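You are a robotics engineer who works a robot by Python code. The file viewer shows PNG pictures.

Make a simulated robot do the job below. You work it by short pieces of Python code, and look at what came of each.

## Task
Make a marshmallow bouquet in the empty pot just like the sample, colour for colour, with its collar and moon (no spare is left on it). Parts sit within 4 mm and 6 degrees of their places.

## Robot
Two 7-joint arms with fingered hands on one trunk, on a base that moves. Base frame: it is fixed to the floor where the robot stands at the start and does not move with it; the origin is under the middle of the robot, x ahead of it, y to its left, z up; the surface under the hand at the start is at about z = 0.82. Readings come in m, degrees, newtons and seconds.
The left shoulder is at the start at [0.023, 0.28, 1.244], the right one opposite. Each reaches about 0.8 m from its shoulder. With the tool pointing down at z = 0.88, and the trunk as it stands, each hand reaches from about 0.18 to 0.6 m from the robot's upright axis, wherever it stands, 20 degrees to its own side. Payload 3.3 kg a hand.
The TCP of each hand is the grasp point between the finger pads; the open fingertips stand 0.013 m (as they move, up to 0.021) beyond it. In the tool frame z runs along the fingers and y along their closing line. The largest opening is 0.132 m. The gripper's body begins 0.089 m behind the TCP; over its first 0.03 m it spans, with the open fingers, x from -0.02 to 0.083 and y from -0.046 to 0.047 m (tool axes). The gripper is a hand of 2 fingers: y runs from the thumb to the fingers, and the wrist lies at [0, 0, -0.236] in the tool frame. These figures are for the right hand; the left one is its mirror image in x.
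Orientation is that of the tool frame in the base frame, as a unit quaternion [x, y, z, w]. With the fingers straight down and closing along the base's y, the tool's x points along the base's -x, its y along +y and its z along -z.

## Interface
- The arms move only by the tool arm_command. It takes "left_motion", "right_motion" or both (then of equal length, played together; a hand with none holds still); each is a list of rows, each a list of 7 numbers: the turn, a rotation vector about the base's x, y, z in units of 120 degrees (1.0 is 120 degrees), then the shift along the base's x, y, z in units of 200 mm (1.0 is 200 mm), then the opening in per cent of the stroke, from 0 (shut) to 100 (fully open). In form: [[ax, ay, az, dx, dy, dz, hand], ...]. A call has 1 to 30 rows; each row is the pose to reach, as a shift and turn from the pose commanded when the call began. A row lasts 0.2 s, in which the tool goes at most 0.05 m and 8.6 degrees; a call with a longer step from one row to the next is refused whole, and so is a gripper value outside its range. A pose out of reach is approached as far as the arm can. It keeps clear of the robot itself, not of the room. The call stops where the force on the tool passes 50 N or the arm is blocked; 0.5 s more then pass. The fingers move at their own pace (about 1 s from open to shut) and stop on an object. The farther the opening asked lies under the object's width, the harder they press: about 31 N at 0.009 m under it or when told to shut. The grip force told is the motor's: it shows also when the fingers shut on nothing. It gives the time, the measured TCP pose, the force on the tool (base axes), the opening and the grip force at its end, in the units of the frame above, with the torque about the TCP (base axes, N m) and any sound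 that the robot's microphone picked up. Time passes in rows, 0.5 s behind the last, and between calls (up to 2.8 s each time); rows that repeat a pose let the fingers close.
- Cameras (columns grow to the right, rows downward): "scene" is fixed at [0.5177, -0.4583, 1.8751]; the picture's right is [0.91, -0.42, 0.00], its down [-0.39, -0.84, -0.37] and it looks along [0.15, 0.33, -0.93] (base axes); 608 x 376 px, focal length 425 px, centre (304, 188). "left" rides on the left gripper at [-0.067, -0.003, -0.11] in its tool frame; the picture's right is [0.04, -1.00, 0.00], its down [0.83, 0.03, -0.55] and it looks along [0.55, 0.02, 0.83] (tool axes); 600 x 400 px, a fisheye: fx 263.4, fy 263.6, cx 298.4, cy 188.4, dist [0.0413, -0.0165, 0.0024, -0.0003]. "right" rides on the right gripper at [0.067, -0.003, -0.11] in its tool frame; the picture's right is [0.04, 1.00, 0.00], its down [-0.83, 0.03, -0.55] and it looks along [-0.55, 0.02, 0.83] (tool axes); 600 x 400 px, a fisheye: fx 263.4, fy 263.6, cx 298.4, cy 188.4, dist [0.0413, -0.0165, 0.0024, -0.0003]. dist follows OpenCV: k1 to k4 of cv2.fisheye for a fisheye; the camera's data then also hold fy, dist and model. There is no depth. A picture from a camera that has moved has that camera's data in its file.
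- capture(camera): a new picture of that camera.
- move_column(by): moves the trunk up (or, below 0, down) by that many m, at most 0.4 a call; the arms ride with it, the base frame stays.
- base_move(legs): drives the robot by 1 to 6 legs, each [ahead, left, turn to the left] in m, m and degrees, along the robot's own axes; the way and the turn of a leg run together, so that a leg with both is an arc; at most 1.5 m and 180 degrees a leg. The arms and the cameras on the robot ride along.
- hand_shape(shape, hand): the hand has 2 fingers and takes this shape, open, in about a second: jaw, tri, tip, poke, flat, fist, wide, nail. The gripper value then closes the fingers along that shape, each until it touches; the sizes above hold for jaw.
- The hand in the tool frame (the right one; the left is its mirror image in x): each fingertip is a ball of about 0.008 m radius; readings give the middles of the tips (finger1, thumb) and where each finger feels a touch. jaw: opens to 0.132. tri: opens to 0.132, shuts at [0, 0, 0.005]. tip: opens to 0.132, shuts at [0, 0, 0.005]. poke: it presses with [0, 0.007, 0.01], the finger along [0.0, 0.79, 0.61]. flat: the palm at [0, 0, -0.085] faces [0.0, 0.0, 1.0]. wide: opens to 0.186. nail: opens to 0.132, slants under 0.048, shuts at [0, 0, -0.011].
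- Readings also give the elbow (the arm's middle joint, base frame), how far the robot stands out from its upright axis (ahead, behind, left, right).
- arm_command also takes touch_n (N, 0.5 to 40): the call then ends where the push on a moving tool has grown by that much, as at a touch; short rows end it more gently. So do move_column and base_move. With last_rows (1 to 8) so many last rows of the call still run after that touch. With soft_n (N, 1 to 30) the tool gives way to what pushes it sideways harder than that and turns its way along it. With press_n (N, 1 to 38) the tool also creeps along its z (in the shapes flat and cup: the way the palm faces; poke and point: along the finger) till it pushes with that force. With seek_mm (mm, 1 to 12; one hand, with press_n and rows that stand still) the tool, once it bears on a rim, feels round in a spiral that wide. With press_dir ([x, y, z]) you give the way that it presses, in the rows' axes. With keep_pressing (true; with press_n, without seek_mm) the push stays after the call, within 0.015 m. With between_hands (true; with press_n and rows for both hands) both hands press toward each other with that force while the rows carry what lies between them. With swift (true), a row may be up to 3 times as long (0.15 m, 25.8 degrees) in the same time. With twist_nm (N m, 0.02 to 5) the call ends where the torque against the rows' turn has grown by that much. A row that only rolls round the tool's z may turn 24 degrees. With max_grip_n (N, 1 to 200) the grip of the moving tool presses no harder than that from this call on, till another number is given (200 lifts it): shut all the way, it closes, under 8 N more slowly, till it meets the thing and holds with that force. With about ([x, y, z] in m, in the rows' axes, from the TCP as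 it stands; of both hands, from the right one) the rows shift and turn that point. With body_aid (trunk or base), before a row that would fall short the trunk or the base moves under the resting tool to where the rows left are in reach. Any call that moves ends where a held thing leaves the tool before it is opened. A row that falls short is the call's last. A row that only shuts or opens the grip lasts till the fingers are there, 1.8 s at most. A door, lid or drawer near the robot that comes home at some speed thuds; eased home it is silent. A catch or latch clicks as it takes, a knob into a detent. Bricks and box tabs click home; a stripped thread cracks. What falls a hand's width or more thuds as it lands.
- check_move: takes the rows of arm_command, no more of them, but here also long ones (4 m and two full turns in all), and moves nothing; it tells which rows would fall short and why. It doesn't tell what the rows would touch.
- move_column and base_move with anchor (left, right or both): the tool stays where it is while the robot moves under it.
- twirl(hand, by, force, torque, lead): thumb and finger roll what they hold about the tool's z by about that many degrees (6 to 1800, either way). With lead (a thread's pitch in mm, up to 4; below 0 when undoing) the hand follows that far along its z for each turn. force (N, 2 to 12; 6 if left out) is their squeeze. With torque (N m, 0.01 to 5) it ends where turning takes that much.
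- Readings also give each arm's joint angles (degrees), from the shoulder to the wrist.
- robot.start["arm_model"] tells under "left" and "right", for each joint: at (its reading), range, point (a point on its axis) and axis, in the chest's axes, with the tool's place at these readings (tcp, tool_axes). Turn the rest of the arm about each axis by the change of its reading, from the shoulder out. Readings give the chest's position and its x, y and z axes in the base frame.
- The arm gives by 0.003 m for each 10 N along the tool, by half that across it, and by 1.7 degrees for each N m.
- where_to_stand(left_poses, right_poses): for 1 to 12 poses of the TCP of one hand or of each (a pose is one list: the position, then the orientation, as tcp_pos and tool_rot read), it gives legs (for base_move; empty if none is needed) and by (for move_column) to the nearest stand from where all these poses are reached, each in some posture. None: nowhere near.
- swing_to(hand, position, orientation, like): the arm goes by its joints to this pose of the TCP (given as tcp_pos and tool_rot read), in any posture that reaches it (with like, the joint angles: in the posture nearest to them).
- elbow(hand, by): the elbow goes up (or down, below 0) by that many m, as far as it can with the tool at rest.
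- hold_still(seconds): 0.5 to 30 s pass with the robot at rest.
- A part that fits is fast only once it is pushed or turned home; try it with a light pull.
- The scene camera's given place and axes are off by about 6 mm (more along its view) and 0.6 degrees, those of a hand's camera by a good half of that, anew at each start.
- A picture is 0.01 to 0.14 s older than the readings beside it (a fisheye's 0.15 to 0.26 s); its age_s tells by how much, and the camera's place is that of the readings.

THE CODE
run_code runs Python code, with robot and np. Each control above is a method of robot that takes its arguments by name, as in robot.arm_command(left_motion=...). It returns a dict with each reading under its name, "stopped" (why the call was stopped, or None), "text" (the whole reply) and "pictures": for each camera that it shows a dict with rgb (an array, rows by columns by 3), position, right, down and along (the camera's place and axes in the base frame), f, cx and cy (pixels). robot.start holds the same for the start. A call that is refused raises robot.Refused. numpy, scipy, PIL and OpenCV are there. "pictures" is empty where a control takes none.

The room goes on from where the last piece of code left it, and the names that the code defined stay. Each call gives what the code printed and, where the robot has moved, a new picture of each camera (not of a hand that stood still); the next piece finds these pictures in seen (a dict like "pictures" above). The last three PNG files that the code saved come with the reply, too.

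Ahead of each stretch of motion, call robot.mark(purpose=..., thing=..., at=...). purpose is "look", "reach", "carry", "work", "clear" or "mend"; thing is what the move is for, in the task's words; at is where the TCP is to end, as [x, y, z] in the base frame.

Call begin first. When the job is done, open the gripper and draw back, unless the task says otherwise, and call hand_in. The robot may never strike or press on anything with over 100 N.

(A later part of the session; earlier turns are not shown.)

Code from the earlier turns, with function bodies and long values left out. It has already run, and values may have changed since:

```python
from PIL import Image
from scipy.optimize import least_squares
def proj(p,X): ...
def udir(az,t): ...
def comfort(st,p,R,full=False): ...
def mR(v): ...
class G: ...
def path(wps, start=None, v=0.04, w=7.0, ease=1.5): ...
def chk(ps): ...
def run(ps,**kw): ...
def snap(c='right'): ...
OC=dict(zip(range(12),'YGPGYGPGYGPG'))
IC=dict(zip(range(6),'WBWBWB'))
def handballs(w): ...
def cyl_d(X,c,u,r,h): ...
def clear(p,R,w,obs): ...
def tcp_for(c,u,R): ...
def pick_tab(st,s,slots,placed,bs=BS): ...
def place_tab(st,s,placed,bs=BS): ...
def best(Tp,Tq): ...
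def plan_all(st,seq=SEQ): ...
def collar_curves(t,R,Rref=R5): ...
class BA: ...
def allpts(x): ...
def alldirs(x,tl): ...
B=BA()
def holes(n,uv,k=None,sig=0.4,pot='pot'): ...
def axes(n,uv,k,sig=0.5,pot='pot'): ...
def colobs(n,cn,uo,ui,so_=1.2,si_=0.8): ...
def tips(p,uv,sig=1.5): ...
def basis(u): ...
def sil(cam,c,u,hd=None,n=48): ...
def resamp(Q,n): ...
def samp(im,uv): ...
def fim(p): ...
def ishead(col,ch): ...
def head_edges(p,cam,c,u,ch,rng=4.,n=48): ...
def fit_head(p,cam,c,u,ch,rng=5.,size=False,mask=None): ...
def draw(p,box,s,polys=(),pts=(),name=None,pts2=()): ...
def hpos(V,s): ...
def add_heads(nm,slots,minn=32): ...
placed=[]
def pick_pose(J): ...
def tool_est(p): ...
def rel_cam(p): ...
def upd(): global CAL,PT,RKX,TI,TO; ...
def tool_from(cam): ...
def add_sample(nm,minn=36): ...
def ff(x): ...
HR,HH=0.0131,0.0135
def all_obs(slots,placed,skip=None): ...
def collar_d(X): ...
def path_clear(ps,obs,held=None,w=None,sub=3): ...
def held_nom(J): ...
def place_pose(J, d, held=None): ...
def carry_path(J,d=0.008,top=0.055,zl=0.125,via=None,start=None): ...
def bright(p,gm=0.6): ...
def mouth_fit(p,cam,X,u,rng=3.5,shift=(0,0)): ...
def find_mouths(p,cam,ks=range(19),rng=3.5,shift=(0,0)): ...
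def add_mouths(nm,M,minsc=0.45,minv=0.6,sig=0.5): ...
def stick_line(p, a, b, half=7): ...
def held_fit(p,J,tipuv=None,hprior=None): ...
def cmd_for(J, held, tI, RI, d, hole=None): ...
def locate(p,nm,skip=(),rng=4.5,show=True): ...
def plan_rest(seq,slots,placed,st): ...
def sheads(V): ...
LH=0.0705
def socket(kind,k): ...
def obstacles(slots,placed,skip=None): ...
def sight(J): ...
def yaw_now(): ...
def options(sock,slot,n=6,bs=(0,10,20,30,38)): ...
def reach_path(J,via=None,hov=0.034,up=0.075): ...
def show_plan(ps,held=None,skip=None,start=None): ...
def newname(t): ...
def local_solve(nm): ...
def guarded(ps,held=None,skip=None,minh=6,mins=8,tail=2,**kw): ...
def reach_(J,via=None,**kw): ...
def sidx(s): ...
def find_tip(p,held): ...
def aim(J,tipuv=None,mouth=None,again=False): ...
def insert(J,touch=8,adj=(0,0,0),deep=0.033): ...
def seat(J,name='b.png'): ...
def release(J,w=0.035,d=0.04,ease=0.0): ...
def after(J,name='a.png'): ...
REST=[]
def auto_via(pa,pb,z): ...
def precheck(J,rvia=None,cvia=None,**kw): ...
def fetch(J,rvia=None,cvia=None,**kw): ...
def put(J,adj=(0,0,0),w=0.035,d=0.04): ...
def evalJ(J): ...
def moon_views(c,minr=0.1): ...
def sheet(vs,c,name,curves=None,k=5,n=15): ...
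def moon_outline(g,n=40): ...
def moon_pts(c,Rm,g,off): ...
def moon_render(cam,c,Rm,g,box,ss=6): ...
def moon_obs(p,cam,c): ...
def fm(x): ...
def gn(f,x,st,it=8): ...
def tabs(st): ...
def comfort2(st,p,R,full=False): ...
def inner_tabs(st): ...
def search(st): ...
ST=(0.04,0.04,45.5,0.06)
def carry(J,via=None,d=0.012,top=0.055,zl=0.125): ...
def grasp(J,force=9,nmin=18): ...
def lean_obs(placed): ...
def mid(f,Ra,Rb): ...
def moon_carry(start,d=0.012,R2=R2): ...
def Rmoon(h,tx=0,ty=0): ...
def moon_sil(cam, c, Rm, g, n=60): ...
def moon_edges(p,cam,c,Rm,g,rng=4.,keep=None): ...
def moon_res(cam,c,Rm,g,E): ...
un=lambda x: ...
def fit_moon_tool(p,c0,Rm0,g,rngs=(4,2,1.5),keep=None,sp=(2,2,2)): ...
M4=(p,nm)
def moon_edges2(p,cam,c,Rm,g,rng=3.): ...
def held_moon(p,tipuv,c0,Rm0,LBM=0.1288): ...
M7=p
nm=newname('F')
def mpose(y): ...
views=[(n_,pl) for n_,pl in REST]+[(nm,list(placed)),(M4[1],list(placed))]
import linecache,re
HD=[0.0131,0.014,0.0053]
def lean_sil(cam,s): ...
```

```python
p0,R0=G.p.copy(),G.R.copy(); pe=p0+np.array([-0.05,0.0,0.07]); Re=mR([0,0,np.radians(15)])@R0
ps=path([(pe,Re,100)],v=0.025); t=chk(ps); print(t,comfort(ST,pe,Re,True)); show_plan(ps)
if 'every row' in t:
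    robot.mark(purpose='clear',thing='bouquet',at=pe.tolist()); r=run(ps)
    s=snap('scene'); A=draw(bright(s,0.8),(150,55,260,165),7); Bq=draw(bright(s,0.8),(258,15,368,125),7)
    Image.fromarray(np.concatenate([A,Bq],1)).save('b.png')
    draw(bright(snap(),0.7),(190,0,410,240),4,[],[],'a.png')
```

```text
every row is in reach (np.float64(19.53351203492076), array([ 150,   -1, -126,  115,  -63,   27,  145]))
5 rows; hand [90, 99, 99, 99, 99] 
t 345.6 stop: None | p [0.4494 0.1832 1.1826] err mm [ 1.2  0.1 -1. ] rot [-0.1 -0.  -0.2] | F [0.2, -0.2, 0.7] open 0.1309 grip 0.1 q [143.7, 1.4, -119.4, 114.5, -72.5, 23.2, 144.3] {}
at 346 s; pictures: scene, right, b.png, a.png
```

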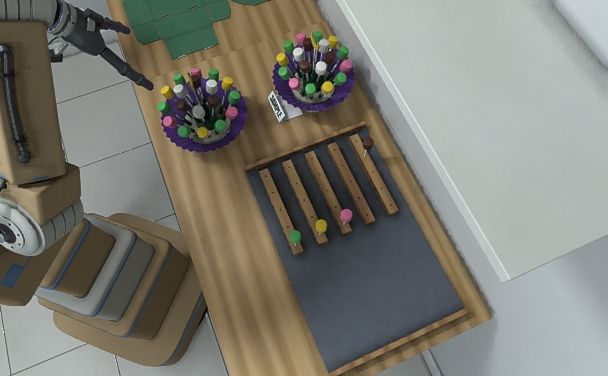

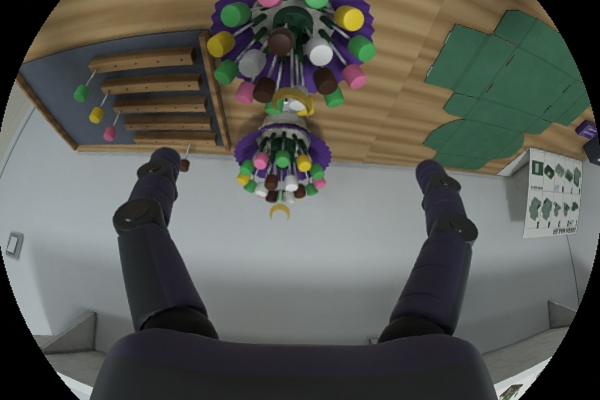

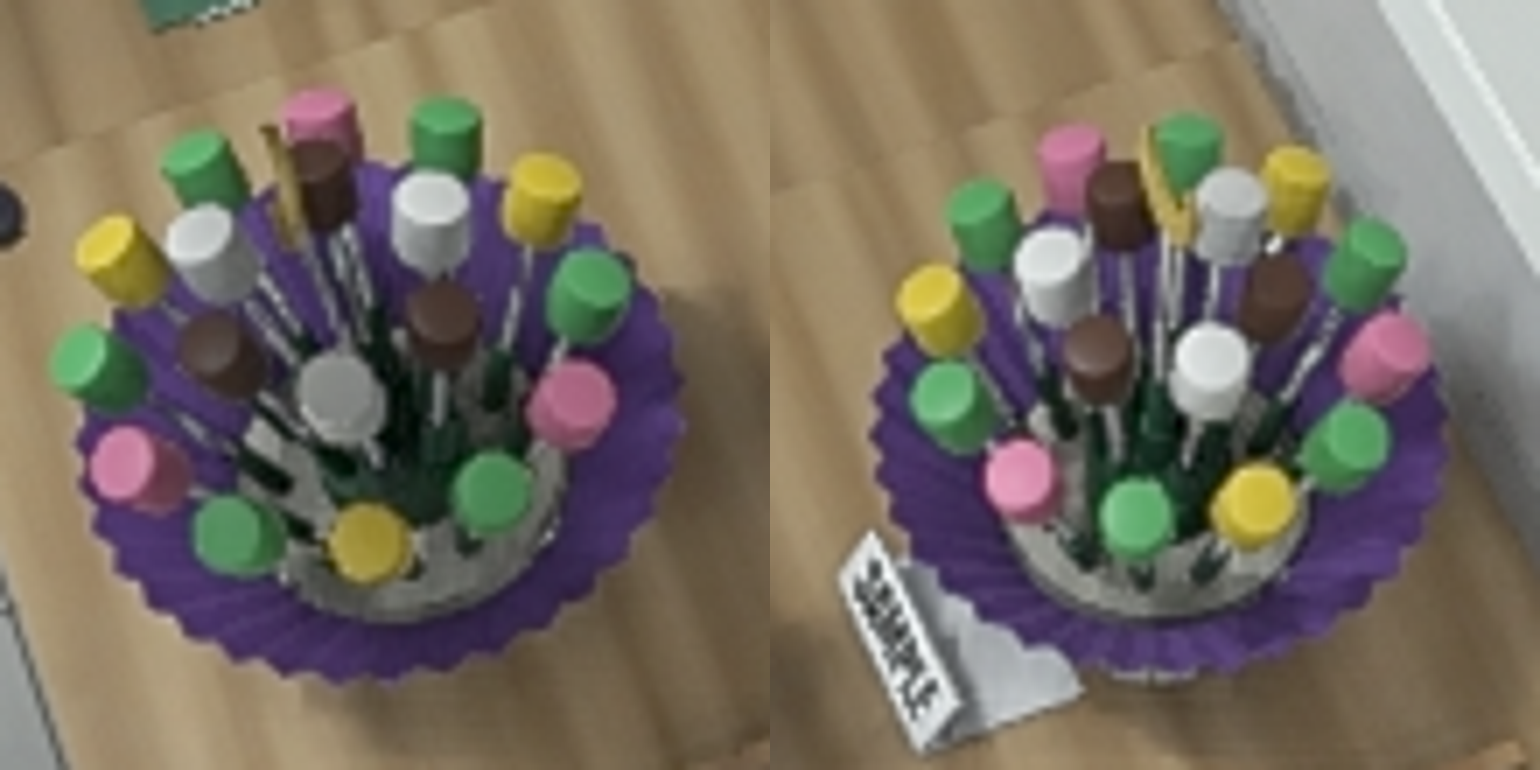

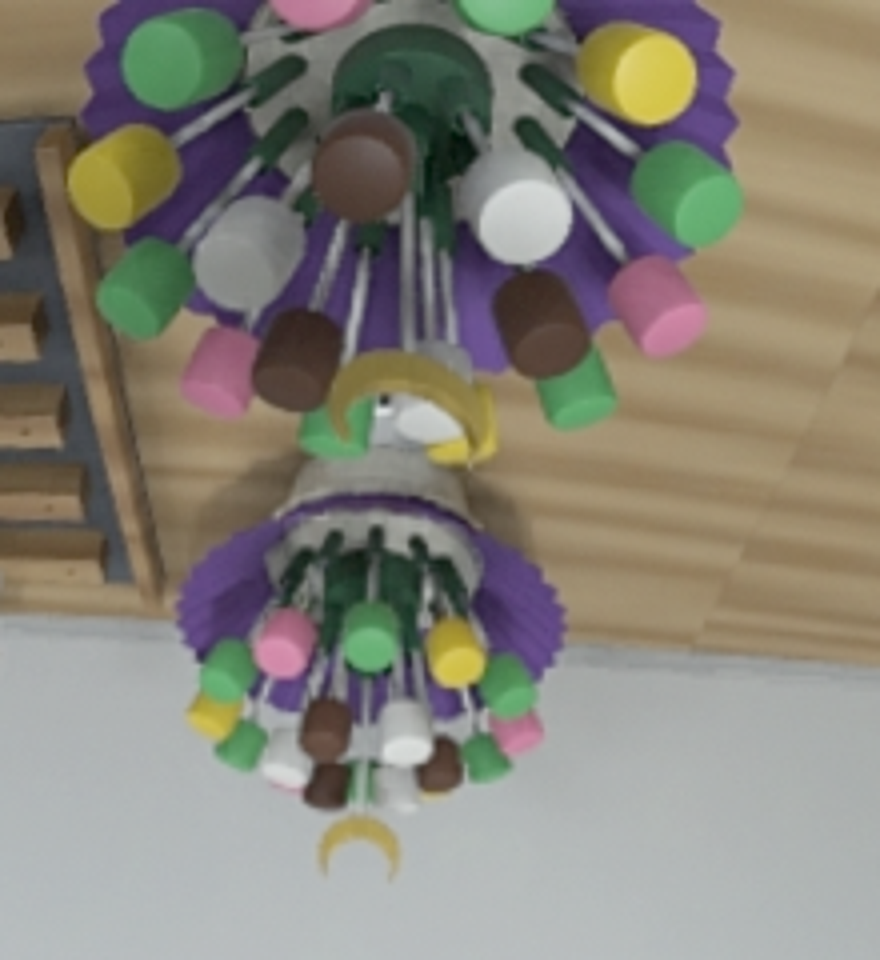

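Request:
hand_in()

```text
Handed in.
```

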